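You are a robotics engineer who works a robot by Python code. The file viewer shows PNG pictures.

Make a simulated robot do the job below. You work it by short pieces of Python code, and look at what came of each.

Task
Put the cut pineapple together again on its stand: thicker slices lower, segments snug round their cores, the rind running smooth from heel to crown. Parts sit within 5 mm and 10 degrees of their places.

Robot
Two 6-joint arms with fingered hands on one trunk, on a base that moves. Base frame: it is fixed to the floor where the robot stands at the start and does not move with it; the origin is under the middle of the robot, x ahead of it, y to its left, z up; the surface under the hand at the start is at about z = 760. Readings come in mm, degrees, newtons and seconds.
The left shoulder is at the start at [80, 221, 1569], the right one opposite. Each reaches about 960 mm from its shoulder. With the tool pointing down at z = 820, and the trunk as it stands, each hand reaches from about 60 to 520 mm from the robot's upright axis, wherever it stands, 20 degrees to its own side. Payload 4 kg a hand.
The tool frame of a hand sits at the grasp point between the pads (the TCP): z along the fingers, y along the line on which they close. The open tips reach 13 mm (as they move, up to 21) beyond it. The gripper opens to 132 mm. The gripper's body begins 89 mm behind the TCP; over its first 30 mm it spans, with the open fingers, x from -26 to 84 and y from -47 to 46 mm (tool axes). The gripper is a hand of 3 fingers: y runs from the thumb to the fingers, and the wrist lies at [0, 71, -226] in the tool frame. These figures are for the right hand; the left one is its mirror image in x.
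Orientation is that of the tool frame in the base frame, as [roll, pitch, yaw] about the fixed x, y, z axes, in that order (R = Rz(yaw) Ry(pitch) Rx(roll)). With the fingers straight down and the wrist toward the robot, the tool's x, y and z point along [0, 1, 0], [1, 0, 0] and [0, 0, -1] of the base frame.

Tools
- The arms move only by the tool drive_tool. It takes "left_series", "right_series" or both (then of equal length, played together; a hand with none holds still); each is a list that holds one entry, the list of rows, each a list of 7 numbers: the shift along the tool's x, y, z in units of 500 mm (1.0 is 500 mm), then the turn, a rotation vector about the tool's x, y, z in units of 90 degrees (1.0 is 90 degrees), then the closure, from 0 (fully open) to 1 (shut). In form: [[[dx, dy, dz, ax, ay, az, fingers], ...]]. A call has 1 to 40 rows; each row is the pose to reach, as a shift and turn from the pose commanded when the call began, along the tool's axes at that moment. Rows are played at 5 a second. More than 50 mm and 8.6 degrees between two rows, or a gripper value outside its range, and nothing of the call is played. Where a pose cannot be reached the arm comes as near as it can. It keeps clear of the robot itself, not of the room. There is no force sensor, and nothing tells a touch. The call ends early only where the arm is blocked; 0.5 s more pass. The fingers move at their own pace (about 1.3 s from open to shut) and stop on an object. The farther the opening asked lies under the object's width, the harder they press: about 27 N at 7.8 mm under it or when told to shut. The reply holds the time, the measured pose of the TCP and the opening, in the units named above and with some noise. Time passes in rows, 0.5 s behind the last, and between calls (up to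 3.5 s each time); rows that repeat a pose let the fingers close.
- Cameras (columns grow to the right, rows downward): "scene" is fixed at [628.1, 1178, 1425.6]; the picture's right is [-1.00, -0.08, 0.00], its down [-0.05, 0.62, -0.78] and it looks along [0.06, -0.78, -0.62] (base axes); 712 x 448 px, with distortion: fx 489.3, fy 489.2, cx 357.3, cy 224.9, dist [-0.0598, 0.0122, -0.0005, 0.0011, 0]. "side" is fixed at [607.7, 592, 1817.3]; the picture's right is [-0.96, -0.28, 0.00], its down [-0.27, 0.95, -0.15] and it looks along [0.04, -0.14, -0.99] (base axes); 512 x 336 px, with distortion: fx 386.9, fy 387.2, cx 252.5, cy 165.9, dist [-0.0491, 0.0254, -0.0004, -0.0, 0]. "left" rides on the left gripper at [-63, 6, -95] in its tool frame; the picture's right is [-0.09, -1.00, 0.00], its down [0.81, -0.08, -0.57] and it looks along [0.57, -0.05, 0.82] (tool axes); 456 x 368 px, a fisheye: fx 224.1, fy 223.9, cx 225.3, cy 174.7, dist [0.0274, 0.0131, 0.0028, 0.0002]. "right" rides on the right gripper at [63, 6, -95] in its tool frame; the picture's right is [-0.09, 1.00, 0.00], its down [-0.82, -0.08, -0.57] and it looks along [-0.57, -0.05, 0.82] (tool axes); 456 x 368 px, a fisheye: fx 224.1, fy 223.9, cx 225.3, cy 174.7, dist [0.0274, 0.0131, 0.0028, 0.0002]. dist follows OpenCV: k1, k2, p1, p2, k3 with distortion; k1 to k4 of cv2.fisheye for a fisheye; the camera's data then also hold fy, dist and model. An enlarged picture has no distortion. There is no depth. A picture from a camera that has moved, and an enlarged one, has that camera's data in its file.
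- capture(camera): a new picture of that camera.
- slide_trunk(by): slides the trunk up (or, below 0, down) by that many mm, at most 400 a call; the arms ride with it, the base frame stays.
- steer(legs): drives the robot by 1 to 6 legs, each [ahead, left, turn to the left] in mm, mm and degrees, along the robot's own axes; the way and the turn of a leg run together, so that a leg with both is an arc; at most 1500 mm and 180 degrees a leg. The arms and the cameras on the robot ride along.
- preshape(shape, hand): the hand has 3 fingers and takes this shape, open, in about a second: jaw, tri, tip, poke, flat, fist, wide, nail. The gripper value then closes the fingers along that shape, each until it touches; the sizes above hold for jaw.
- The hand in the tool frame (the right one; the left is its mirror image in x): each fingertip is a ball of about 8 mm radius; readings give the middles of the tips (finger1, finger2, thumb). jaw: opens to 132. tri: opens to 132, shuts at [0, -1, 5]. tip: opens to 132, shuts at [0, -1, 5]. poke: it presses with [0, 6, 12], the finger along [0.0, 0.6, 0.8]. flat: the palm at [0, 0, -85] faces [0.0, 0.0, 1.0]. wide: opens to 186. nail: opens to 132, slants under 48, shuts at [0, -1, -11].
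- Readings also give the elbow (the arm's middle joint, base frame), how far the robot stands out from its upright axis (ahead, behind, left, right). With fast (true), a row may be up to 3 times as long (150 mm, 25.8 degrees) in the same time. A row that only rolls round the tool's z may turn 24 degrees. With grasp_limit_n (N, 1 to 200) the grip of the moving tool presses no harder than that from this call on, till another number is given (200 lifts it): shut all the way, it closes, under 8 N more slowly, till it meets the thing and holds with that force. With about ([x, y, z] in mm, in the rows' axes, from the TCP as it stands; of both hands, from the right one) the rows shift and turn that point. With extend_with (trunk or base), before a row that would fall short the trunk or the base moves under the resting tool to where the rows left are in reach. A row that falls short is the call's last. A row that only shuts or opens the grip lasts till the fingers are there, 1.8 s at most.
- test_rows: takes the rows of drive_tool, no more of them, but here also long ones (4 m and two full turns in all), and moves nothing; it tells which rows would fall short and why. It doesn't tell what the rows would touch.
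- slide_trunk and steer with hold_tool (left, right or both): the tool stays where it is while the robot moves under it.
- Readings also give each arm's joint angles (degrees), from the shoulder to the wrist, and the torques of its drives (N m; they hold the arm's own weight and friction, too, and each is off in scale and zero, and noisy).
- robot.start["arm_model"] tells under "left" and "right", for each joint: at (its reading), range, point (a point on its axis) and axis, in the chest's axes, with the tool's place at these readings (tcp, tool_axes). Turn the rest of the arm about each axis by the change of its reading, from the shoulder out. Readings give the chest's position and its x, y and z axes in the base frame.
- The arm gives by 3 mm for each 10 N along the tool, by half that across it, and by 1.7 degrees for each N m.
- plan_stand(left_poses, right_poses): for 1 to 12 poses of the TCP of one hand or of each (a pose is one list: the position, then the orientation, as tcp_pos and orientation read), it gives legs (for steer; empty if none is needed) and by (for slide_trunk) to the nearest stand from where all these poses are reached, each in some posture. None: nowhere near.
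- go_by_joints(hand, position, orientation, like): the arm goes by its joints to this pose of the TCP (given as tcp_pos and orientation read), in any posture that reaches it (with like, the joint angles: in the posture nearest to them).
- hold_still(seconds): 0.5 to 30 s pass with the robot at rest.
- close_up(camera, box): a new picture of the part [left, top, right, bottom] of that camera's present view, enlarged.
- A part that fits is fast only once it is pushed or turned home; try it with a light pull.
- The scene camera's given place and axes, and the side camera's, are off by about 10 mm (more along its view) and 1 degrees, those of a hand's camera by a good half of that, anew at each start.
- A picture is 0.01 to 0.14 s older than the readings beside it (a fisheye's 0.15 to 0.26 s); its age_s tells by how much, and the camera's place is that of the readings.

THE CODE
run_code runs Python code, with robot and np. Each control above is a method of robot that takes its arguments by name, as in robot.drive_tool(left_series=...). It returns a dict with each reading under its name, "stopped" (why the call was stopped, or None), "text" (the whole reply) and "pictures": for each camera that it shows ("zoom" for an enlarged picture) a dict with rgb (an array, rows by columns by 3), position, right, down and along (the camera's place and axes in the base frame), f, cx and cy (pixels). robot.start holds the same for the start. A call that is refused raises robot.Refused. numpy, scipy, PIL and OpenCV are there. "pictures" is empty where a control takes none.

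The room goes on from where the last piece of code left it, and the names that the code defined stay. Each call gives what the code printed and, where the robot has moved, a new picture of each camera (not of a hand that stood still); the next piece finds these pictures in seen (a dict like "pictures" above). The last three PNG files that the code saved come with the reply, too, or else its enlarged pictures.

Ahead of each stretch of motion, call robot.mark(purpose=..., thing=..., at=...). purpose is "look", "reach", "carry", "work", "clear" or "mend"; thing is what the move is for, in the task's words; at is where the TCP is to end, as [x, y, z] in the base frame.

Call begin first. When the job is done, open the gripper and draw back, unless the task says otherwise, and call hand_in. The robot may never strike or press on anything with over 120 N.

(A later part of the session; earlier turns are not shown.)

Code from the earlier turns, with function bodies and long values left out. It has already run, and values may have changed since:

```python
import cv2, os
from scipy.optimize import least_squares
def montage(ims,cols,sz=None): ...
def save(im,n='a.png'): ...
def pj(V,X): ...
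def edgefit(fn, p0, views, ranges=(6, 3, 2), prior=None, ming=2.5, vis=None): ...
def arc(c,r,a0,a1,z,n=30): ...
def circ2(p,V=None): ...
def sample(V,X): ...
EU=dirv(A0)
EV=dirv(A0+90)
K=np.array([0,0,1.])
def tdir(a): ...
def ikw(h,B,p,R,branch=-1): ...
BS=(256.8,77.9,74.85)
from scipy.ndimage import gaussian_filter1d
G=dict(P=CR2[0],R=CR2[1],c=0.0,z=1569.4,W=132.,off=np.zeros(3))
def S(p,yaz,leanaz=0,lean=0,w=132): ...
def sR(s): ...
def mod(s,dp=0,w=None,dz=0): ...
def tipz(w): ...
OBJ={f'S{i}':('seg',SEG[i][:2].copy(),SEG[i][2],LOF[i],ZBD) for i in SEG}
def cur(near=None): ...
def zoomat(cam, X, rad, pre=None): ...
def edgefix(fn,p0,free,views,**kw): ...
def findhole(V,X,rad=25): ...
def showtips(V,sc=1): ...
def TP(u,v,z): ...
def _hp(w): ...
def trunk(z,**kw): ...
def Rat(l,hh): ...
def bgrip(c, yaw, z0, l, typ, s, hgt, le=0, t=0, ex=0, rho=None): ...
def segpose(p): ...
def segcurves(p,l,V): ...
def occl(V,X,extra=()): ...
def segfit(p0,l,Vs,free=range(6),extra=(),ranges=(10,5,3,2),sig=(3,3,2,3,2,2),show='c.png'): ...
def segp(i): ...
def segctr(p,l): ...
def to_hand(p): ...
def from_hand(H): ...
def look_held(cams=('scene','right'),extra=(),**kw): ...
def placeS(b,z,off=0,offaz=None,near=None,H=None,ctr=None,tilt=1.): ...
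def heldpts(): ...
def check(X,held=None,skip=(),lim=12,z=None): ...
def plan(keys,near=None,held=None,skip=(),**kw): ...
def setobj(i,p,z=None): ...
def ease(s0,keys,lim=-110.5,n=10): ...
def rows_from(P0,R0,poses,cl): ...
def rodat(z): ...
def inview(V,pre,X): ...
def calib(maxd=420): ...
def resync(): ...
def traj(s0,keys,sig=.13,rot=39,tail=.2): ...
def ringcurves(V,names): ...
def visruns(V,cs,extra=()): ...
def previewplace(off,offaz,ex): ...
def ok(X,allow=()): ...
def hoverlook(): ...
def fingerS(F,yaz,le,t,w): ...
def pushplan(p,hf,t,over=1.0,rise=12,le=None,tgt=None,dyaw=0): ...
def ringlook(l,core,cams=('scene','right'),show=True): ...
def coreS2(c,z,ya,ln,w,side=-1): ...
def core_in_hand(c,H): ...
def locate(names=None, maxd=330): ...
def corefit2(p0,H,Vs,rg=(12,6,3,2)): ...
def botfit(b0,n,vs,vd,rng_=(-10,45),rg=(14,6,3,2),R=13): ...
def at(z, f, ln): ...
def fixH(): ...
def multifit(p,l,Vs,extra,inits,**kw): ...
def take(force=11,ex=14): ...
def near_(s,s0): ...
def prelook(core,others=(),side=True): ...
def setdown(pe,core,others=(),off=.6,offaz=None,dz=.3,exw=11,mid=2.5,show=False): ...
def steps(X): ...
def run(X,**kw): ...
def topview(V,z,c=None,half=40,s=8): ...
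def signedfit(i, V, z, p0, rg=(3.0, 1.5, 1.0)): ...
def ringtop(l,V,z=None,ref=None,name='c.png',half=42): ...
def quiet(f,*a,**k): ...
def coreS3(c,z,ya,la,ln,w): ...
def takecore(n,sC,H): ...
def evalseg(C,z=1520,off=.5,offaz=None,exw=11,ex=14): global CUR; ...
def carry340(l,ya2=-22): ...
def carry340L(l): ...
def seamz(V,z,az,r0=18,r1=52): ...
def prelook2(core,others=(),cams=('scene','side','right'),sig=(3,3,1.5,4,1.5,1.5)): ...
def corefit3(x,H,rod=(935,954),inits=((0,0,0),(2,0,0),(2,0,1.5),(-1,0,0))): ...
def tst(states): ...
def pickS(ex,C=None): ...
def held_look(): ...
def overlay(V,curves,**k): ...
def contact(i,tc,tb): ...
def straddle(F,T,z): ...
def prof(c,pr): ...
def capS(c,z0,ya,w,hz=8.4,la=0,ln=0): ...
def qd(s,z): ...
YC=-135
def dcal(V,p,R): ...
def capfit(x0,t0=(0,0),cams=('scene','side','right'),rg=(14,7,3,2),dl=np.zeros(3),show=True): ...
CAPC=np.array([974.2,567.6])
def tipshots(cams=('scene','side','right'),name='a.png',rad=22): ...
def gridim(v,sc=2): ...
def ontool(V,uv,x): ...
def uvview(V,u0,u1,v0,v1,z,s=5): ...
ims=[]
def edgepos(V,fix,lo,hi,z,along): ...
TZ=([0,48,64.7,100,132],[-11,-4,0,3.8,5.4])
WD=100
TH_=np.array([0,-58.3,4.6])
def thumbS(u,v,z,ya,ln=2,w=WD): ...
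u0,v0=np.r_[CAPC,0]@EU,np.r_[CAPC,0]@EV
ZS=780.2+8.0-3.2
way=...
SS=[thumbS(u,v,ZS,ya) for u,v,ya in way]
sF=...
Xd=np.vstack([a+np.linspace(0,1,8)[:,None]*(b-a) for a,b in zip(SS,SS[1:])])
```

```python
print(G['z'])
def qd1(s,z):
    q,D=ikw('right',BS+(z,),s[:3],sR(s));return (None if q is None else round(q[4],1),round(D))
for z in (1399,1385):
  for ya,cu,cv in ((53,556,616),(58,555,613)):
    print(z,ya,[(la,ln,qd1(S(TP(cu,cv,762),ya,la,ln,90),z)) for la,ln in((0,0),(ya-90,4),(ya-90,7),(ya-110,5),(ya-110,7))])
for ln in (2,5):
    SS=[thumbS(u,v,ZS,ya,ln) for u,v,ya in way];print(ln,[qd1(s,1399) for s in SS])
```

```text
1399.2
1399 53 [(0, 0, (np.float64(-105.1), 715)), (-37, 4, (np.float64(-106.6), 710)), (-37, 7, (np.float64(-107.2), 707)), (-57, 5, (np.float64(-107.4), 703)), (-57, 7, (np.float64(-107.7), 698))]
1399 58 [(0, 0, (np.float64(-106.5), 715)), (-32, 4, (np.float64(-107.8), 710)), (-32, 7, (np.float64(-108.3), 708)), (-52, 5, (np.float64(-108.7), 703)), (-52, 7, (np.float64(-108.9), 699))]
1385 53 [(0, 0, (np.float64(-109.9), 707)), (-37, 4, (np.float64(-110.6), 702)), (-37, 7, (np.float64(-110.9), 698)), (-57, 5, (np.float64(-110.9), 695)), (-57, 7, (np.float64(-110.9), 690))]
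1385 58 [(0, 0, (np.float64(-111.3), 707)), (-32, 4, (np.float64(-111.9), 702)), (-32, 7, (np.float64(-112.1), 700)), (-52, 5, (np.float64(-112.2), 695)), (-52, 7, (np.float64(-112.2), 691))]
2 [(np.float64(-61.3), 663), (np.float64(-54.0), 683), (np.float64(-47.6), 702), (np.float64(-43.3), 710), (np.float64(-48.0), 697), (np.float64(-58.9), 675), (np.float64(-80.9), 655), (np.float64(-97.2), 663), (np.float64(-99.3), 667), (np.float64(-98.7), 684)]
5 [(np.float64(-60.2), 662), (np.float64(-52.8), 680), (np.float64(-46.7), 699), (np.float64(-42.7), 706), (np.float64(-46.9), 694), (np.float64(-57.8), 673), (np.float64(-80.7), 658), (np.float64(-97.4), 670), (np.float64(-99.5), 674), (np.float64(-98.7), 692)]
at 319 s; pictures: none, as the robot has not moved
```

```python
s0=cur(YC);s1=thumbS(u0,v0,780.2+8+5,-116,2)
k1=s0+.5*(s1-s0);k1[2]+=2
X=plan([(k1,70),(s1,70)],near=YC,tail=0)
robot.mark(purpose='mend',thing='cap of the pineapple: thumb into its hole, to slide it to the table corner',at=s1[:3].tolist())
if ok(X):
    r=run(X);Xt=G['P']+G['R']@TH_;Vs=[zoomat(c,Xt-6*K,26) for c in('scene','side','right')]
    def ball(V,X_,R_=9.):
        d=X_-V['p'];L=np.linalg.norm(d);d/=L;e1=np.cross(d,K);e1/=np.linalg.norm(e1);e2=np.cross(d,e1);an=np.radians(np.arange(0,360,8))[:,None];return X_+R_/np.sqrt(1-(R_/L)**2)*(np.cos(an)*e1+np.sin(an)*e2)
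    save(montage([overlay(v,[ball(v,Xt)]+circ2(np.r_[CAPC,780.3,20.14,4.1]),box=(0,0,999,999)) for v in Vs],3),'a.png')
```

```text
rows 6
 near: {'cap': (5.8, 'thtip', 0.97), 'table': (11.2, 'f2tip', 0.06)}
 q [ 58.  23.  60.  35. -63. 118. 655.] [ 63.  26.  61.  36. -41. 133. 658.] unreach 0
stopped None t 321.0 cam-cmd [ 3.26 -0.99 -0.42] [-0.29  0.19 -0.22] read-cmd [0.64 0.15 0.04] w 98.8 trunk 1399.2
  tips [[12.2, 57.7, 4.6], [-11.7, 58.5, 4.7], [0.7, -58.6, 2.9]] q [63.4, 26.3, 0.0, 59.9, 36.5, -62.9, 117.5]
at 321 s; pictures: scene, right, side
```

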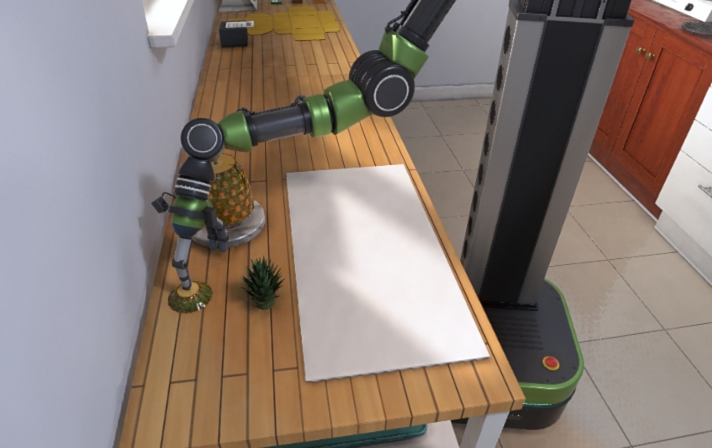

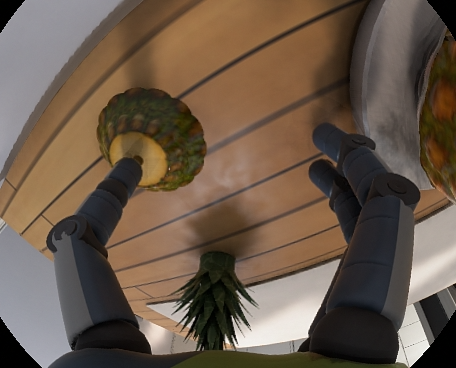

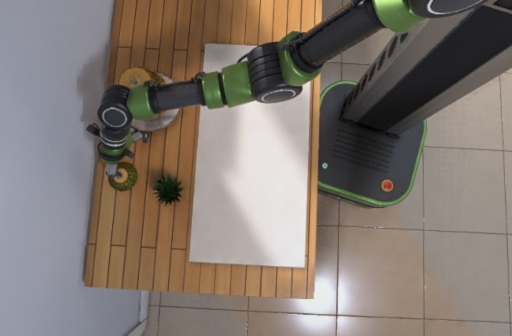

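View /workdir/runs/start0/a.png

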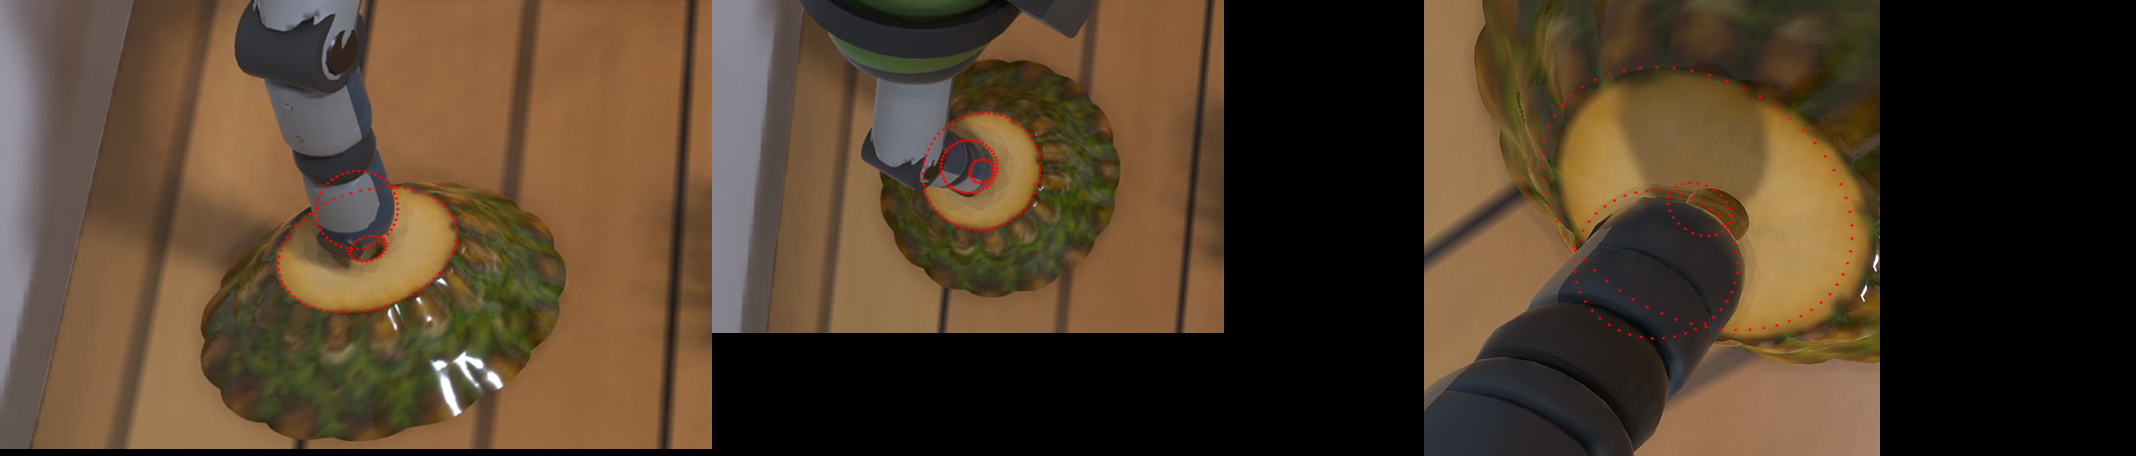

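```python
ofs=np.array([-.5,0,0]);ZS=780.2+8-3.0
def tS(u,v,ya,ln=3,z=None): return mod(thumbS(u,v,ZS if z is None else z,ya,ln),dp=ofs)
ks=[(tS(u0,v0,-116,2),25),(tS(u0,v0+.1,-116,2),.5),(tS(u0-.5,v0+15,-116,2),45),(tS(1074,420,-115),100),(tS(1062,480,-113),100)]
X=plan(ks,near=-116,skip=('cap',),tail=0)
robot.mark(purpose='carry',thing='cap of the pineapple, slid toward the table corner',at=X[-1][:3].tolist())
def caplook(u,v,cams=('scene','side')):
    c=TP(u,v,780.3);Vs=[zoomat(k_,c-8*K,55) for k_ in cams]
    cv_={id(V):visruns(V,circ2(np.r_[c,20.14,4.1])[:1]) for V in Vs};W=[V for V in Vs if sum(len(x) for x in cv_[id(V)])>10]
    q=edgefit(lambda q,V:[x+np.r_[q,0] for x in cv_[id(V)]],[0,0],W,ranges=(16,8,4,2),ming=1.5);c[:2]+=q[0];print('cap at',round(c@EU,1),round(c@EV,1),'vs',u,v,q[1:])
    save(montage([overlay(V,circ2(np.r_[c,20.14,4.1])[:1]+[arc(c[:2],41,0,354,759.7,60)],box=(0,0,999,999)) for V in Vs],len(Vs)),'c.png');OBJ['cap']=('rnd',c[:2],759.7,780.2,41,20);return c
if ok(X): r=run(X);c=caplook(1062,480)
```

```text
rows 14
 near: {'crown': (11.3, 'f2link', 0.92), 'crown2': (11.7, 'f2link', 0.99)}
 q [ 49.  26.  44.  36. -63. 117. 658.] [ 63.  35.  60.  37. -49. 122. 694.] unreach 0
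stopped None t 324.3 cam-cmd [3.4  0.64 0.63] [ 0.54 -0.18 -0.3 ] read-cmd [2.58 0.48 2.36] w 99.7 trunk 1399.2
  tips [[12.2, 57.7, 4.6], [-11.7, 58.5, 4.7], [0.7, -58.6, 2.9]] q [49.3, 34.5, 0.0, 44.6, 36.6, -49.6, 122.0]
cap at 1060.0 480.4 vs 1062 480 (np.float64(0.5477401453999557), 63)
at 324 s; pictures: scene, right, side, c.png
```

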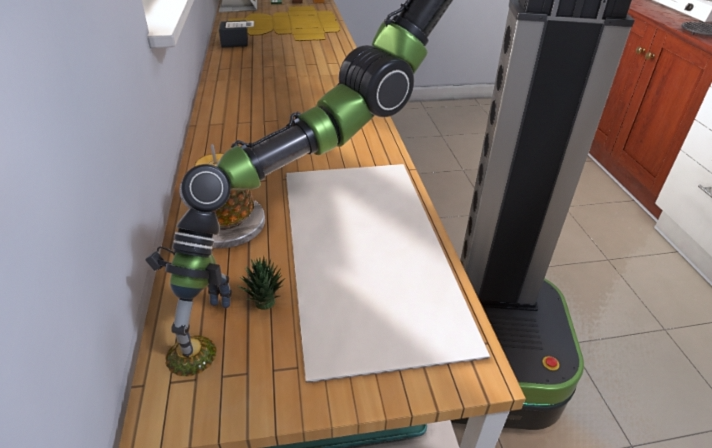

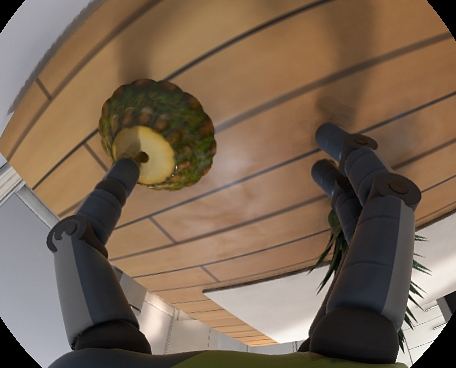

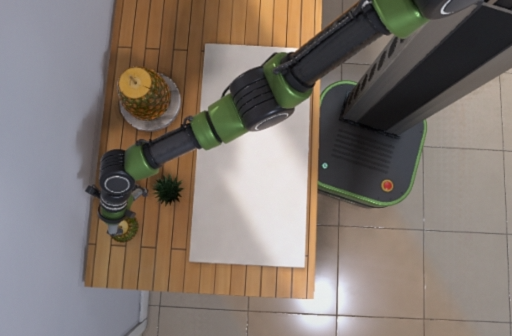

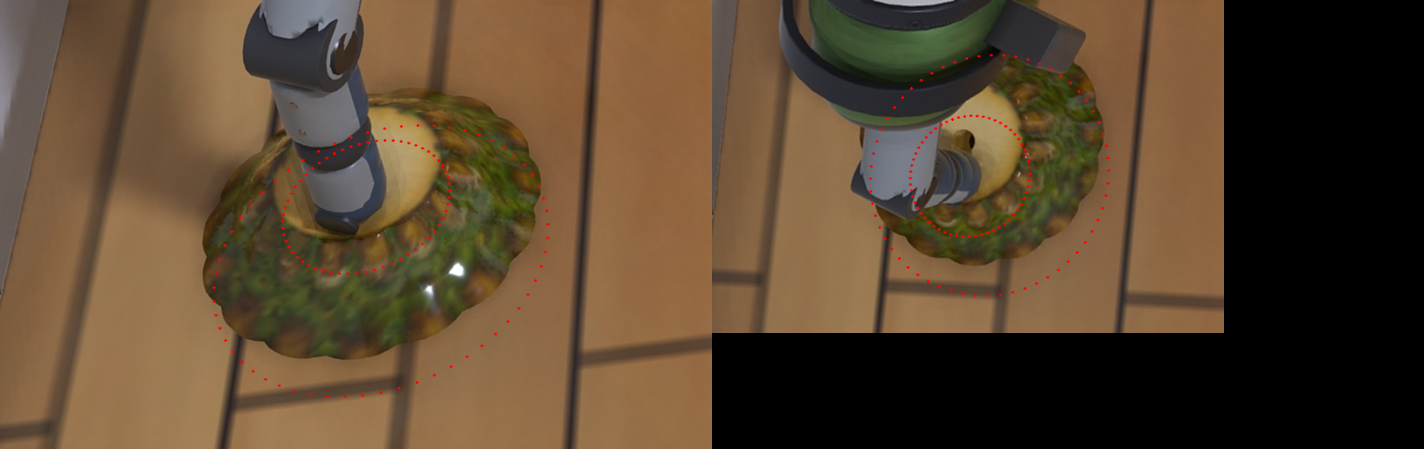

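```python
c=caplook(1060,470);cu,cv_0=c@EU,c@EV
WV=38;tz=tipz(WV);TB=np.array([0,-WV/2-7.2,tz+.5]);FB=np.array([-12,WV/2+8,tz])
def vpush(u,v,az,ln,la=215,gap=0,hz=11.5,ya0=None):
    # hand pose whose thumb and finger 2 touch the cap's cone behind it, pushing toward az
    c=TP(u,v,759.7);m=tdir(az);ya0=az-360+103 if ya0 is None else ya0
    def st_(q): return S(q[:3],q[3],la,ln,WV)
    def res(q):
        s=st_(q);R=sR(s);out=[];an=[];hs=[]
        for b,r_ in((TB,9),(FB,8)):
            p=s[:3]+R@b-c;out.append(np.hypot(*p[:2])-(41-1.02*p[2]+1.43*r_+gap));an.append(np.cross(m,p)[2]/np.hypot(*p[:2]));hs.append(p[2]-r_+8)
        return out+[30*(an[0]+an[1]),min(hs)-hz]
    return st_(least_squares(res,np.r_[c-38*m+12*K,ya0]).x)
from scipy.interpolate import splprep,splev
pts=np.array([(cu,cv_0),(cu-22,cv_0+40),(995,560),(945,590),(880,600),(780,601),(680,605),(600,612),(575,614.2)])
tck,_=splprep(pts.T,s=0,k=3);tt_=np.linspace(0,1,400);PP=np.array(splev(tt_,tck)).T;DD=np.array(splev(tt_,tck,der=1)).T;AZ=np.degrees(np.arctan2(DD[:,1],DD[:,0]))%360;SL=np.r_[0,np.cumsum(np.linalg.norm(np.diff(PP,axis=0),axis=1))]
print(SL[-1],AZ[::40].round(),PP[:,1].max())
def at_s(s_): return [np.interp(s_,SL,x) for x in (PP[:,0],PP[:,1],AZ)]
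SS=[]
for s_ in np.linspace(0,SL[-1],14):
    u,v,az=at_s(s_);s=vpush(u,v,az,np.interp(s_,[0,250,450],[11,12,3]));SS.append(s);print(round(s_),round(u),round(v),round(az),round(s[3]),qd(s,1399))
check(SS,skip=('cap',),lim=25)
```

```text
cap at 1063.5 469.3 vs 1060 470 (np.float64(0.24624060219933752), 72)
544.9396803297709 [113. 127. 139. 156. 175. 179. 180. 178. 176. 175.] 614.2
0 1064 469 113 -138 ([46, 36, 36, 24, -24, 148], 705)
42 1044 506 124 -127 ([43, 40, 29, 35, -24, 131], 713)
84 1018 539 133 -118 ([40, 43, 24, 44, -25, 117], 717)
126 986 567 143 -109 ([37, 43, 23, 47, -28, 109], 718)
168 950 588 158 -95 ([34, 45, 20, 51, -34, 96], 720)
210 910 598 173 -81 ([31, 42, 25, 48, -43, 91], 716)
252 868 600 178 -76 ([28, 34, 40, 43, -49, 97], 699)
293 826 601 180 -75 ([25, 29, 49, 39, -52, 104], 683)
335 784 601 180 -76 ([22, 25, 57, 36, -53, 111], 667)
377 742 602 178 -78 ([18, 21, 63, 32, -53, 120], 651)
419 700 604 177 -80 ([14, 18, 68, 29, -53, 128], 639)
461 658 607 175 -82 ([10, 15, 71, 25, -52, 137], 628)
503 617 610 175 -83 ([5, 13, 74, 21, -51, 144], 618)
545 575 614 175 -82 ([0, 12, 76, 17, -50, 149], 611)
 near: {'table': (3.5, 'f2tip', 0.21)}
 q [  0.  12.  19.  17. -53.  91. 612.] [ 46.  45.  76.  52. -24. 149. 720.] unreach 0
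at 324 s; pictures: c.png
```

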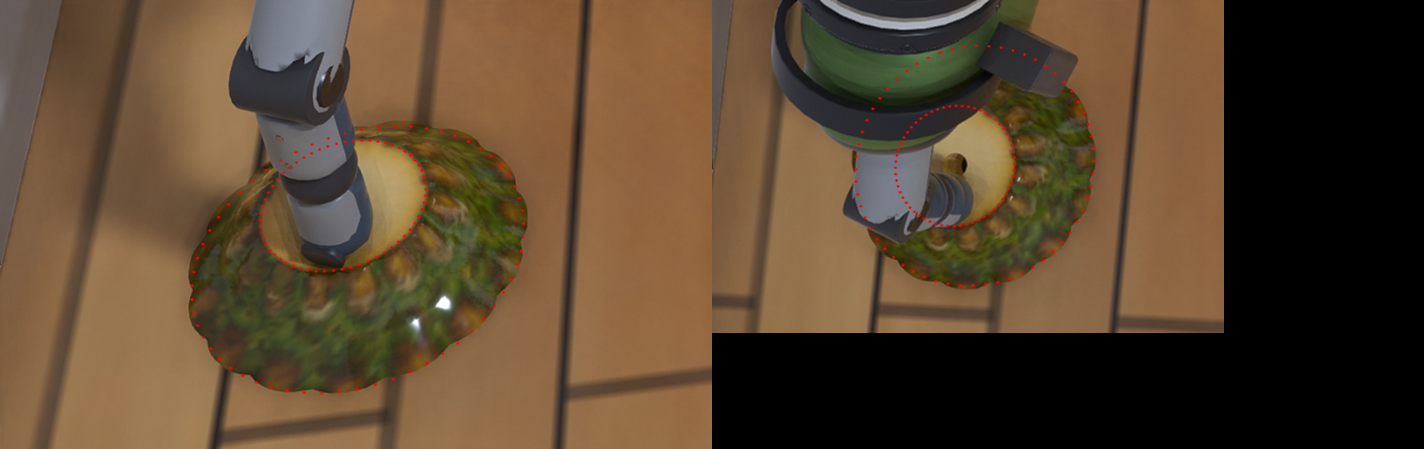

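```python
pts=np.array([(cu,cv_0),(cu-26,cv_0+36),(988,553),(938,586),(875,599),(780,601),(680,605),(600,612),(550,616.5)])
tck,_=splprep(pts.T,s=0,k=3);PP=np.array(splev(tt_,tck)).T;DD=np.array(splev(tt_,tck,der=1)).T;AZ=np.degrees(np.arctan2(DD[:,1],DD[:,0]))%360;SL=np.r_[0,np.cumsum(np.linalg.norm(np.diff(PP,axis=0),axis=1))]
print('board corner clearance',np.linalg.norm(PP-[877,550.5],axis=1).min()-42.5)
LNf=lambda s_:np.interp(s_,[0,60,230,420],[14,17,17,4])
def vs_(s_,gap=0): u,v,az=at_s(s_);return vpush(u,v,az,LNf(s_),gap=gap)
s0=cur(-113);sV=vs_(0,4);k1=mod(s0,dz=11);k2=mod(sV,dz=21,w=44)
S1_=260
ks=[(k1,50),(k2,80),(sV,50),(vs_(0),25)]+[(vs_(s_),v_) for s_,v_ in [(8,45),(20,70)]+[(x,95) for x in range(40,S1_+1,20)]]
Xa=plan(ks[:3],near=-113,tail=0);na=dict(G['nearplan'])
X=plan(ks,near=-113,skip=('cap',),tail=0)
robot.mark(purpose='carry',thing='cap of the pineapple, pushed toward the table corner',at=X[-1][:3].tolist())
if ok(X): r=run(X);c=caplook(*at_s(S1_)[:2])
```

```text
board corner clearance 5.674551033971433
rows 9
 near: {'cap': (-2.2, 'thtip', 0.0), 'crown': (10.9, 'f2link', 0.11), 'crown2': (11.7, 'f2link', 0.0), 'table': (3.5, 'f2tip', 0.98)}
 q [ 48.  33.  36.  34. -50. 122. 688.] [ 49.  36.  47.  42. -27. 129. 706.] unreach 0
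rows 25
 near: {'crown': (10.9, 'f2link', 0.04), 'crown2': (11.7, 'f2link', 0.0), 'table': (3.5, 'f2tip', 0.87)}
 q [ 27.  29.  37.  34. -50.  95. 683.] [ 49.  35.  49.  47. -26. 129. 705.] unreach 0
stopped None t 329.7 cam-cmd [ 1.08 -0.85 -1.11] [-0.05  0.09 -0.32] read-cmd [ 0.39 -0.62  0.61] w 38.4 trunk 1399.8
  tips [[11.4, 28.2, -11.2], [-11.7, 26.7, -11.2], [-0.5, -28.0, -12.1]] q [27.6, 28.2, 0.0, 50.8, 41.4, -48.8, 98.5]
cap at 855.0 601.0 vs 853.1239526389364 600.2167084956384 (np.float64(0.030589227825222262), 5)
at 330 s; pictures: scene, right, side, c.png
```

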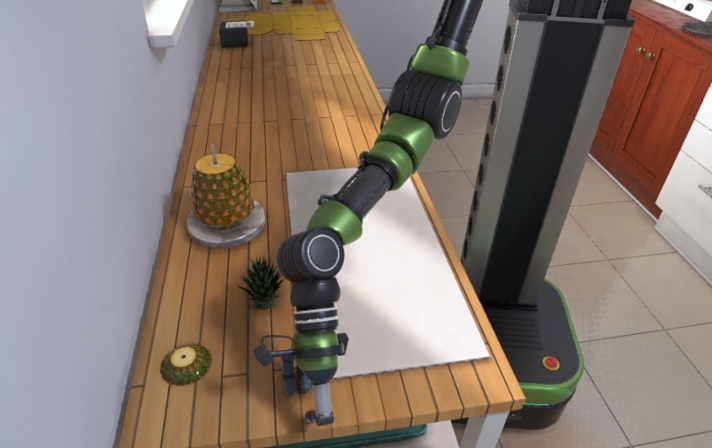

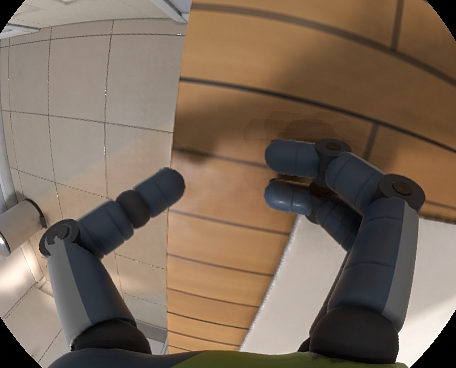

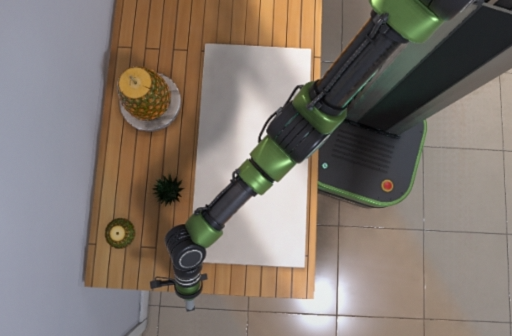

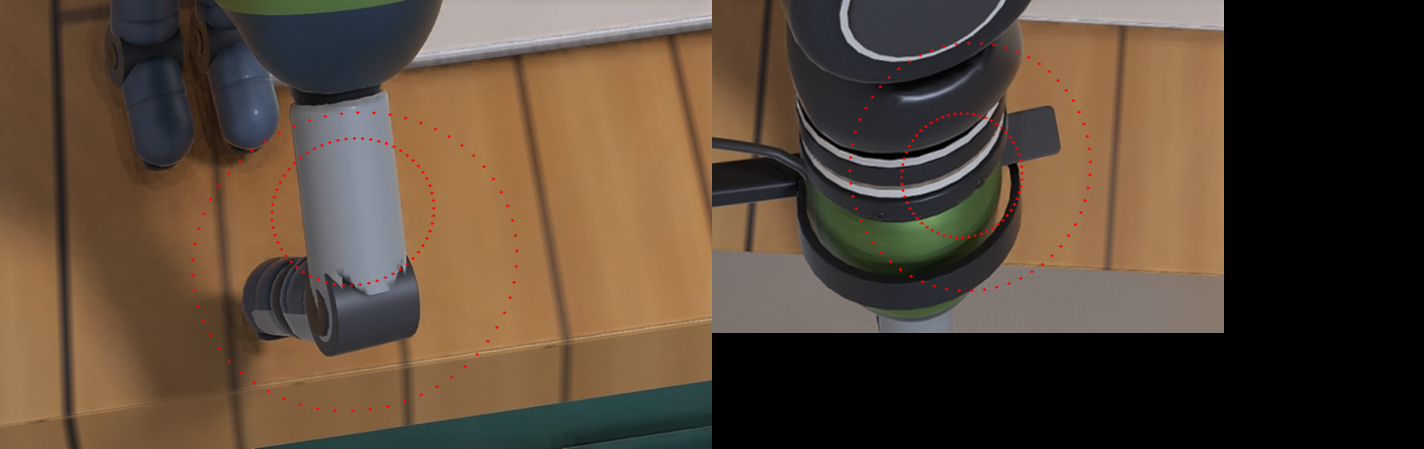

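```python
vs=zoomat('side',TP(1065,495,775),55);hh=findhole(vs,TP(1068,495,780.3));print(hh)
Vs=[zoomat(c_,hh[0][:3],50) for c_ in('scene','side')];pf=edgefix(circ2,np.r_[hh[0][:3],20.14,4.1],[0,1,2],Vs,ranges=(6,3,2));print(pf,pf[0][:3]@EU,pf[0][:3]@EV)
CAPC=pf[0][:2].copy();OBJ['cap']=('rnd',CAPC,759.7,780.2,41,20)
NV=tipshots(name='a.png',rad=18)
vh=zoomat('right',G['P']+G['R']@np.array([14,42,-26]),40);save(gridim(vh),'b.png')
```

```text
(array([932.66, 716.38, 780.3 ]), np.float64(0.01), 26)
(array([932.29, 716.43, 780.52,  20.14,   4.1 ]), np.float64(0.26), 165) 1070.406165114362 486.4787079580212
at 330 s; pictures: a.png, b.png
```

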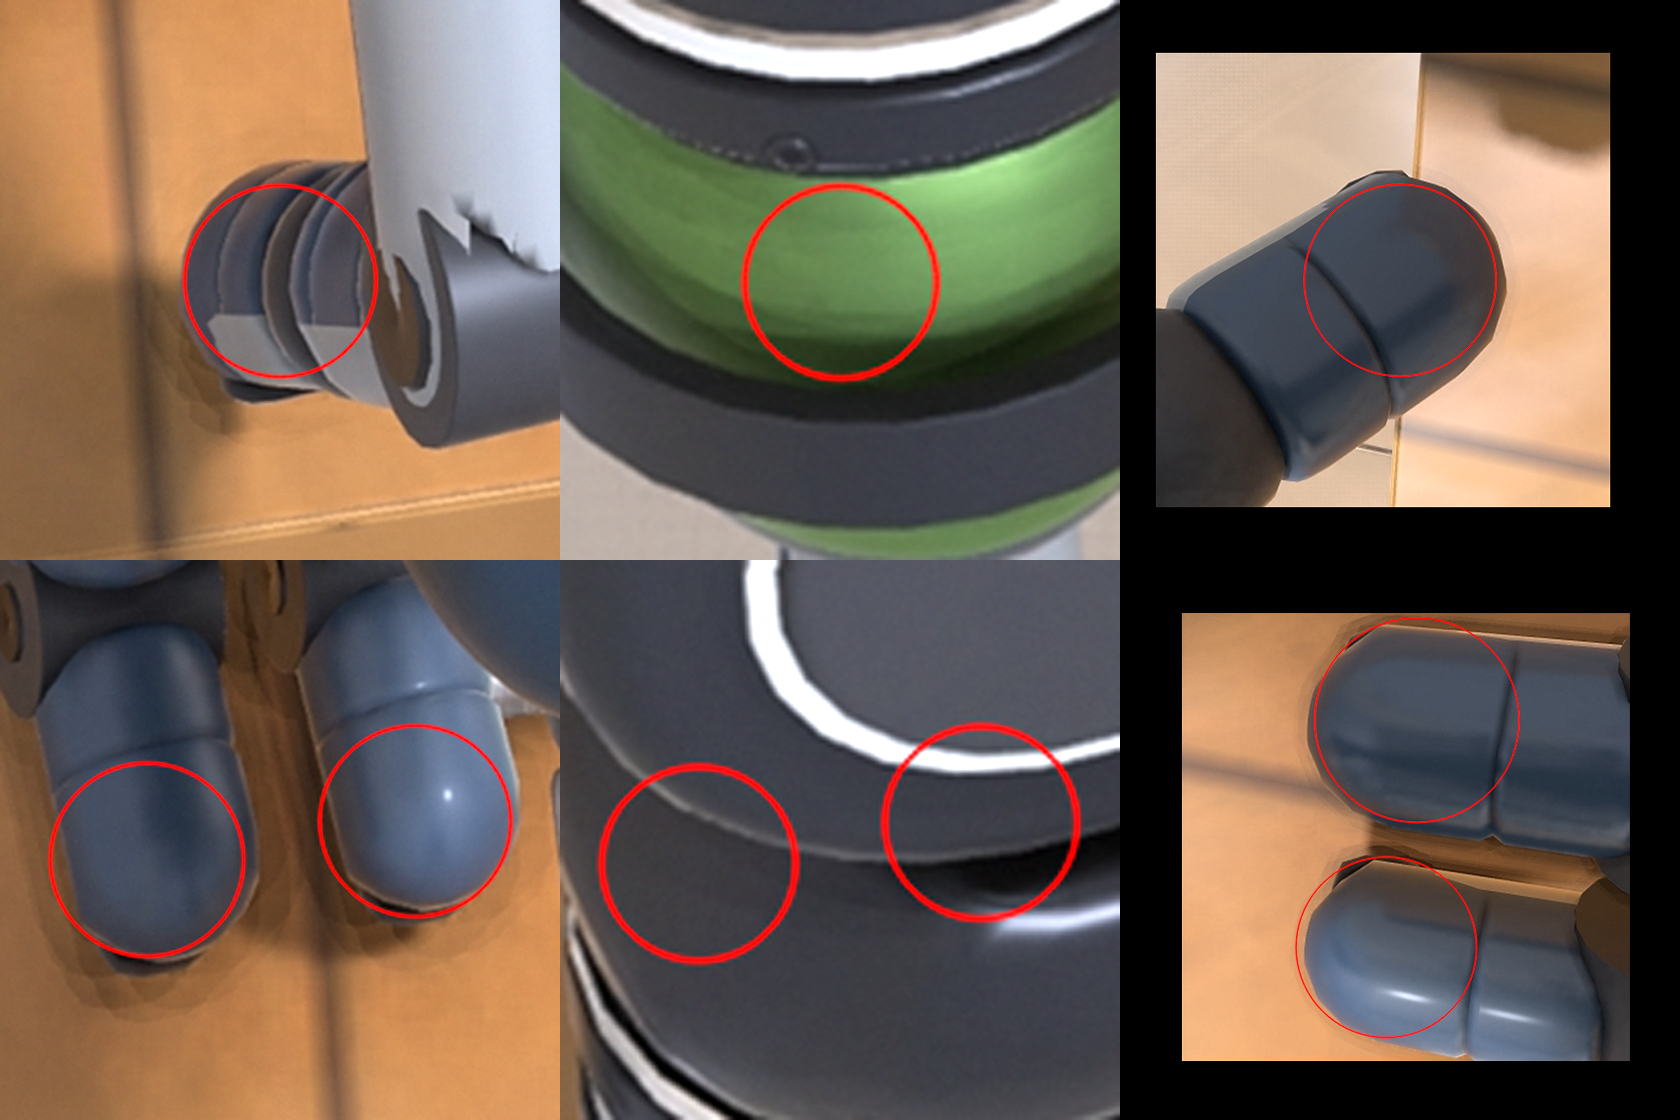

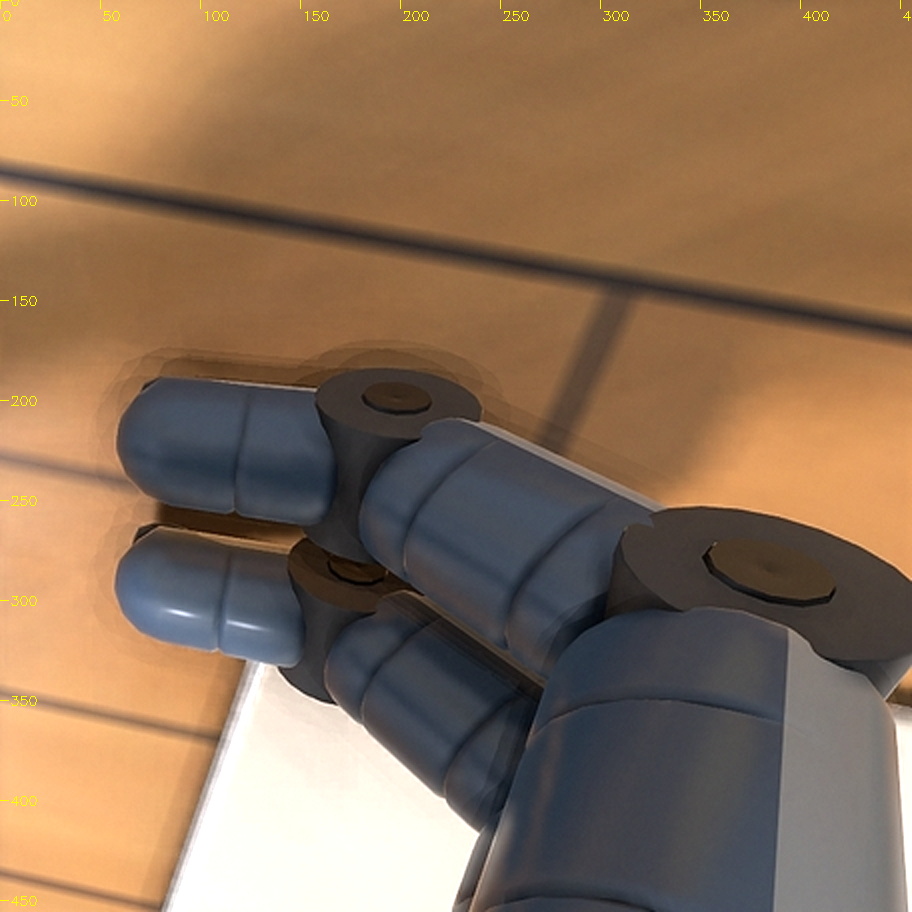

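```python
print('DIP',ontool(vh,(198,198.5),21.5),'tip',ontool(vh,(92,221),12),ontool(vh,(87,290),-12),G['tips'])
for W in (4,5,6): print(W,'nail corners',ontool(vh,(71,194),12+W),ontool(vh,(79,189),12+W),'|',ontool(vh,(67,268),-12+W),ontool(vh,(74,262),-12+W))
vf=NV[3];tps=[G['P']+G['R']@t for t in G['tips']];uu=pj(vf,(tps[0]+tps[1])/2).astype(int);print(uu,[ (pj(vf,tps[0]+G['R']@e*10)-pj(vf,tps[0])).round(1) for e in np.eye(3)])
im1=np.clip(cv2.resize(vf['img'][uu[1]-70:uu[1]+80,uu[0]-110:uu[0]+110],None,fx=5,fy=5,interpolation=cv2.INTER_CUBIC)*2.,0,255).astype(np.uint8)
im2=np.clip(cv2.resize(vh['img'][175:325,45:165],None,fx=5,fy=5,interpolation=cv2.INTER_CUBIC)*2.,0,255).astype(np.uint8)
save(montage([im1,im2],2),'a.png')
```

```text
DIP [ 21.5   46.21 -23.68] tip [ 12.    27.46 -13.52] [-12.    27.85 -10.73] [[ 11.4  28.2 -11.2]
 [-11.7  26.7 -11.2]
 [ -0.5 -28.  -12.1]]
4 nail corners [16.   23.54 -6.44] [16.   25.93 -4.09] | [-8.   23.11 -5.23] [-8.   25.52 -2.64]
5 nail corners [17.   23.21 -8.36] [17.   25.55 -6.07] | [-7.   22.89 -6.53] [-7.   25.27 -3.97]
6 nail corners [ 18.    22.87 -10.29] [18.   25.16 -8.04] | [-6.   22.67 -7.83] [-6.   25.02 -5.31]
[361 228] [array([-49.3,   9.8]), array([-15.5, -38.6]), array([-7. , 36.3])]
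at 330 s; pictures: none, as the robot has not moved
```

View /workdir/runs/start0/a.png

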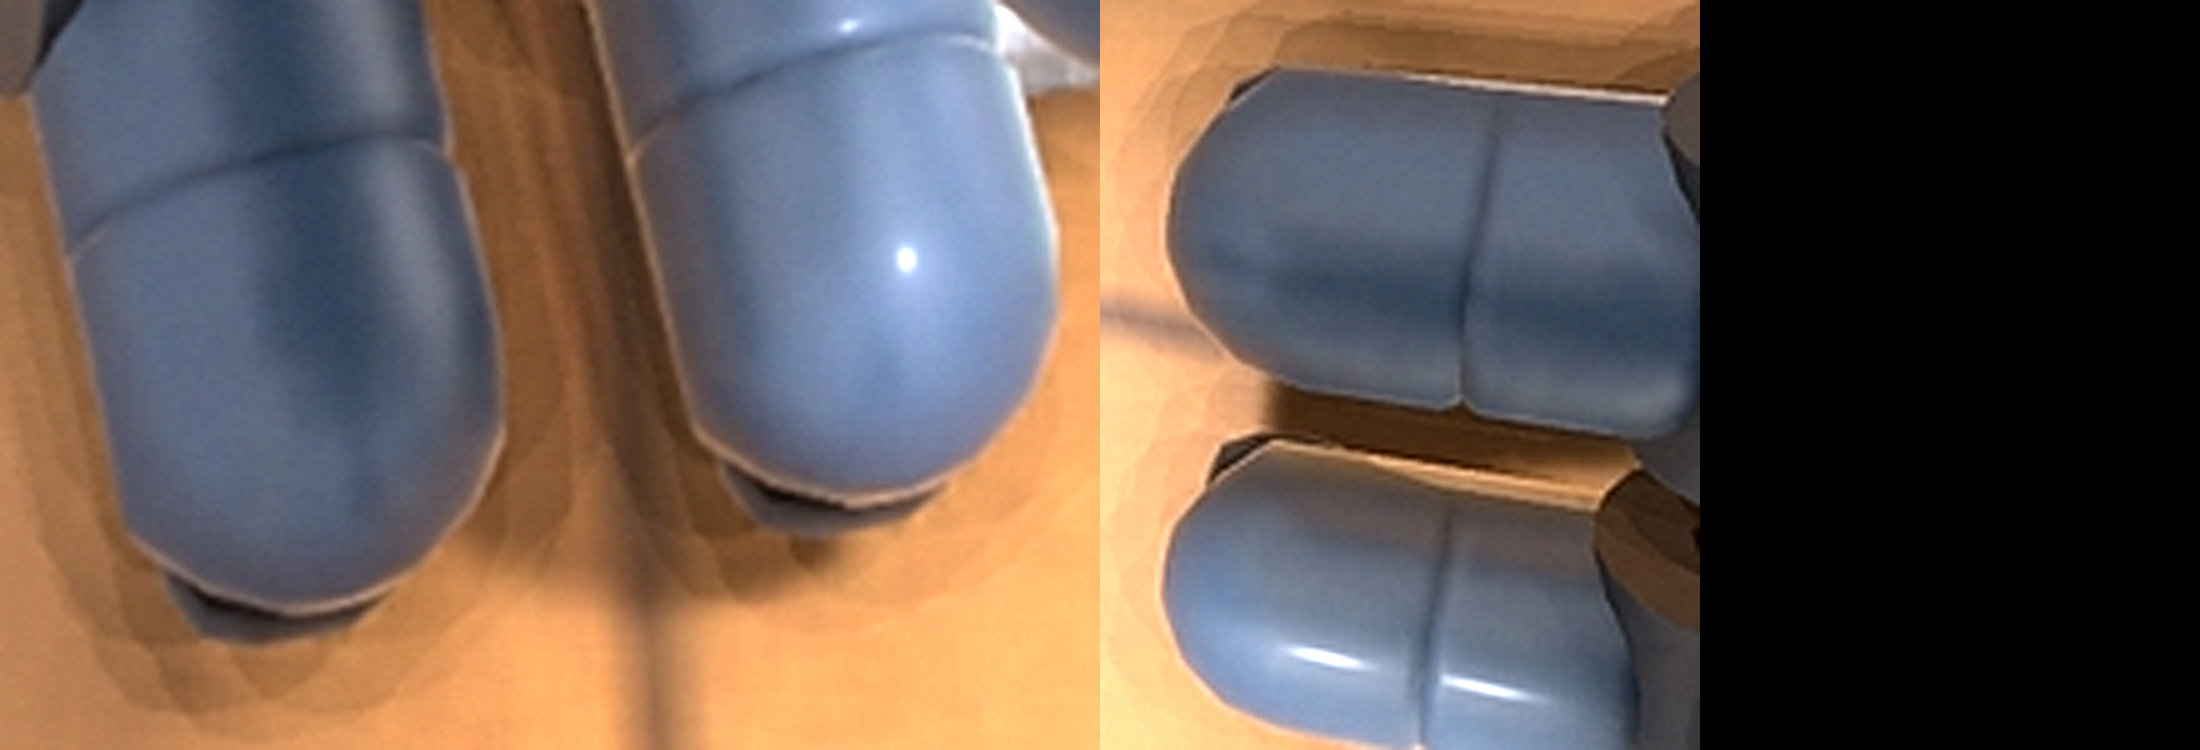

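```python
TZ=([0,48,64.7,100,132],[-11.2,-11.2,0,4.4,5.4])
_hp0=_hp
def _hp(w):
    P_,r_,nm=_hp0(w)
    if G['W']==132:
        y=w/2+8;tz=tipz(w);sl=np.radians(np.interp(w,[48,64.7,100,132],[56,33,12,-11]));pip=np.interp(w,[0,38,64.7,132],[50,56,57,59]);k=0
        for x,sg_ in((12,1),(-12,1),(0,-1)):
            J=np.array([[x,sg_*y,tz],[x,sg_*(y+23*np.sin(sl)),tz-23*np.cos(sl)],[x,sg_*(pip+(0 if x else 7)),-52],[x,sg_*31,-88]])
            for a in range(3):
                for t in np.linspace(0,1,6)[:-1]: P_[k]=J[a]+t*(J[a+1]-J[a]);k+=1
    return P_,r_,nm
WV=26;TB=np.array([0,-WV/2-8,-11.3]);FB=np.array([-12,WV/2+8,-11.2])
cu,cv_0=np.r_[CAPC,0]@EU,np.r_[CAPC,0]@EV
pts=np.array([(cu,cv_0),(cu-35,cv_0+34),(985,562),(935,588),(875,599),(780,601),(680,605),(600,612),(550,616.5)])
tck,_=splprep(pts.T,s=0,k=3);PP=np.array(splev(tt_,tck)).T;DD=np.array(splev(tt_,tck,der=1)).T;AZ=np.degrees(np.arctan2(DD[:,1],DD[:,0]))%360;SL=np.r_[0,np.cumsum(np.linalg.norm(np.diff(PP,axis=0),axis=1))]
print('board corner clearance',np.linalg.norm(PP-[877,550.5],axis=1).min()-42.5,AZ[::40].round(),SL[-1])
LNf=lambda s_:np.interp(s_,[0,200,400],[18,17,4])
for s_ in (0,40,80,120,160,200,260,400,500):
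    s=vs_(s_);R_=sR(s);print(s_,np.round(s[3]),qd(s,1399),[round((s[:3]+R_@b)[2]-759.7,1) for b in(TB,FB)])
s0=cur(-76);sV=vs_(0,5);k1=mod(s0,dz=22,dp=25*tdir(-20));k2=mod(sV,dz=24)
ks=[(k1,90),(k2,170),(sV,55),(vs_(0),25),(vs_(8),45),(vs_(20),70),(vs_(40),80),(vs_(55),60)]
Xa=plan(ks[:3],near=-76,tail=0);na=dict(G['nearplan'])
X=plan(ks,near=-76,skip=('cap',),tail=0)
```

```text
board corner clearance 5.665624721584621 [136. 137. 145. 160. 175. 179. 179. 177. 175. 175.] 557.5111984685525
0 -107.0 (None, 733) [np.float64(24.1), np.float64(11.5)]
40 -106.0 (None, 724) [np.float64(23.9), np.float64(11.5)]
80 -103.0 ([41, 42, 22, 62, -30, 86], 719) [np.float64(23.5), np.float64(11.5)]
120 -97.0 ([38, 40, 27, 57, -33, 89], 715) [np.float64(22.7), np.float64(11.5)]
160 -88.0 ([35, 39, 29, 54, -37, 88], 713) [np.float64(21.4), np.float64(11.5)]
200 -78.0 ([32, 37, 33, 50, -43, 86], 709) [np.float64(19.6), np.float64(11.5)]
260 -72.0 ([27, 32, 43, 43, -50, 94], 695) [np.float64(17.0), np.float64(11.5)]
400 -77.0 ([16, 20, 64, 32, -54, 122], 650) [np.float64(13.5), np.float64(11.5)]
500 -79.0 ([5, 13, 74, 23, -50, 139], 620) [np.float64(13.5), np.float64(11.5)]
rows 14
 near: {'table': (3.5, 'f2tip', 0.99), 'cap': (2.6, 'thtip', 0.99), 'wall': (5.4, 'cam', 0.86)}
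 q [ 27.  29.  17.  41. -51.  80. 679.] [ 49.  47.  51.  65. -34.  99. 735.] unreach 18
rows 19
 near: {'table': (3.5, 'f2tip', 0.98), 'wall': (5.7, 'cam', 0.59)}
 q [ 27.  29.  18.  41. -51.  81. 679.] [ 49.  46.  51.  64. -35.  99. 734.] unreach 45
at 330 s; pictures: none, as the robot has not moved
```

```python
ZT3=1334
def vs_(s_,gap=0): u,v,az=at_s(s_);return vpush(u,v,az,np.interp(s_,[0,200,400],[13,10,3]),la=np.interp(s_,[0,200],[190,205]),gap=gap)
for s_ in (0,40,80,120,160,200,260,400,500,550):
    s=vs_(s_);R_=sR(s);print(s_,np.round(s[3]),qd(s,ZT3),[round((s[:3]+R_@b)[2]-759.7,1) for b in(TB,FB)])
sV=vs_(0,5);check([sV,vs_(0),vs_(30)],z=ZT3,skip=('cap',),lim=20)
dzT=G['z']-ZT3;k1=mod(s0,dz=25,dp=25*tdir(-20));k2=mod(sV,dz=dzT+8)
X=plan([(k1,90),(k2,170)],near=-76)
```

```text
0 -112.0 ([46, 41, 38, 33, -40, 119], 703) [np.float64(18.9), np.float64(11.5)]
40 -112.0 ([43, 39, 43, 30, -41, 124], 696) [np.float64(18.9), np.float64(11.5)]
80 -108.0 ([40, 37, 45, 30, -42, 125], 692) [np.float64(18.5), np.float64(11.5)]
120 -102.0 ([37, 37, 46, 31, -45, 122], 691) [np.float64(17.8), np.float64(11.5)]
160 -93.0 ([34, 37, 46, 34, -49, 115], 691) [np.float64(16.8), np.float64(11.5)]
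200 -81.0 ([31, 37, 47, 36, -55, 108], 688) [np.float64(15.7), np.float64(11.5)]
260 -75.0 ([27, 32, 55, 35, -62, 109], 671) [np.float64(14.2), np.float64(11.5)]
400 -77.0 ([16, 19, 76, 28, -65, 130], 613) [np.float64(12.7), np.float64(11.5)]
500 -80.0 ([5, 13, 85, 20, -61, 145], 581) [np.float64(12.8), np.float64(11.5)]
550 -79.0 ([-1, 11, 87, 16, -60, 151], 574) [np.float64(12.7), np.float64(11.5)]
 near: {'table': (3.5, 'f2tip', 0.0), 'wall': (3.0, 'cam', 0.0)}
 q [ 44.  39.  36.  31. -40. 117. 697.] [ 47.  42.  42.  34. -40. 123. 705.] unreach 0
rows 13
 near: {'table': (9.1, 'f2tip', 0.0), 'wall': (3.0, 'cam', 0.94)}
 q [ 27.  29.  39.  33. -52.  98. 676.] [ 47.  41.  53.  42. -41. 119. 701.] unreach 0
at 330 s; pictures: none, as the robot has not moved
```

```python
pts=np.array([(cu,cv_0),(cu-27,cv_0+35),(988,565),(937,590),(875,599.5),(780,601),(680,605),(600,612),(550,616.5)])
tck,_=splprep(pts.T,s=0,k=3);PP=np.array(splev(tt_,tck)).T;DD=np.array(splev(tt_,tck,der=1)).T;AZ=np.degrees(np.arctan2(DD[:,1],DD[:,0]))%360;SL=np.r_[0,np.cumsum(np.linalg.norm(np.diff(PP,axis=0),axis=1))]
print('board corner clearance',np.linalg.norm(PP-[877,550.5],axis=1).min()-42.5,AZ[::40].round(),SL[-1])
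def vs_(s_,gap=0): u,v,az=at_s(s_);return vpush(u,v,az,np.interp(s_,[0,60,200,400],[15,12,9,3]),la=np.interp(s_,[0,200],[168,205]),gap=gap)
for s_ in (0,40,80,120,160,200):
    s=vs_(s_);R_=sR(s);print(s_,np.round(s[3]),qd(s,ZT3),[round((s[:3]+R_@b)[2]-759.7,1) for b in(TB,FB)])
sV=vs_(0,5);check([sV,vs_(0),vs_(30)],z=ZT3,skip=('cap',),lim=25)
k2=mod(sV,dz=dzT+6)
X=plan([(k1,90),(k2,170)],near=-76)
robot.mark(purpose='mend',thing='cap of the pineapple, get behind it to push',at=sV[:3].tolist())
if G['nearplan'].get('wall',(99,))[0]>9 and ok(X):
    r=run(X);r=trunk(ZT3);print(G['P']-sV[:3]);c=caplook(cu,cv_0)
    Vs=[zoomat(c_,G['P'],55) for c_ in('scene','side','right')];save(montage([showtips(v) for v in Vs],3),'a.png')
```

```text
board corner clearance 6.308972145696885 [121. 137. 148. 161. 176. 180. 179. 177. 175. 175.] 560.4069147130738
0 -127.0 ([43, 37, 45, 9, -35, 149], 691) [np.float64(19.1), np.float64(11.5)]
40 -117.0 ([41, 40, 40, 21, -37, 134], 700) [np.float64(17.6), np.float64(11.5)]
80 -108.0 ([39, 41, 38, 27, -41, 125], 702) [np.float64(16.8), np.float64(11.5)]
120 -102.0 ([36, 40, 41, 30, -44, 122], 698) [np.float64(16.6), np.float64(11.5)]
160 -93.0 ([34, 39, 42, 33, -49, 115], 697) [np.float64(16.0), np.float64(11.5)]
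200 -81.0 ([32, 39, 43, 37, -56, 106], 695) [np.float64(15.2), np.float64(11.5)]
 near: {'table': (3.5, 'f2tip', 0.0)}
 q [ 42.  37.  41.   9. -37. 137. 691.] [ 43.  39.  45.  18. -35. 149. 698.] unreach 0
rows 13
 near: {'table': (9.1, 'f2tip', 0.0)}
 q [ 27.  29.  47.  10. -52.  98. 672.] [ 43.  37.  55.  42. -36. 148. 688.] unreach 0
stopped None t 333.3 cam-cmd [ 1.73 -0.95 -0.2 ] [-0.01  0.27 -0.03] read-cmd [-0.74  0.47  0.19] w 25.6 trunk 1400.7
  tips [[11.4, 21.3, -11.4], [-11.4, 21.8, -10.6], [0.1, -22.0, -10.7]] q [44.0, 36.4, 0.0, 48.1, 10.9, -37.3, 147.3]
stopped None t 334.8 cam-cmd [ 1.97 -0.6   0.88] [-0.01  0.23 -0.13] read-cmd [-0.14 -0.23  0.39] w 25.6 trunk 1333.9
  tips [[11.4, 21.3, -11.4], [-11.4, 21.8, -10.6], [0.1, -22.0, -10.7]] q [44.0, 36.4, 0.0, 48.2, 10.9, -37.4, 147.3]
resync [-0.45  0.05  0.28] [-0.03  0.08 -0.02] 0.28
[-0.45  0.05  5.38]
cap at 1070.4 486.4 vs 1070.406165114362 486.4787079580212 (np.float64(0.22907089710502776), 86)
at 335 s; pictures: scene, right, left, side, c.png
```

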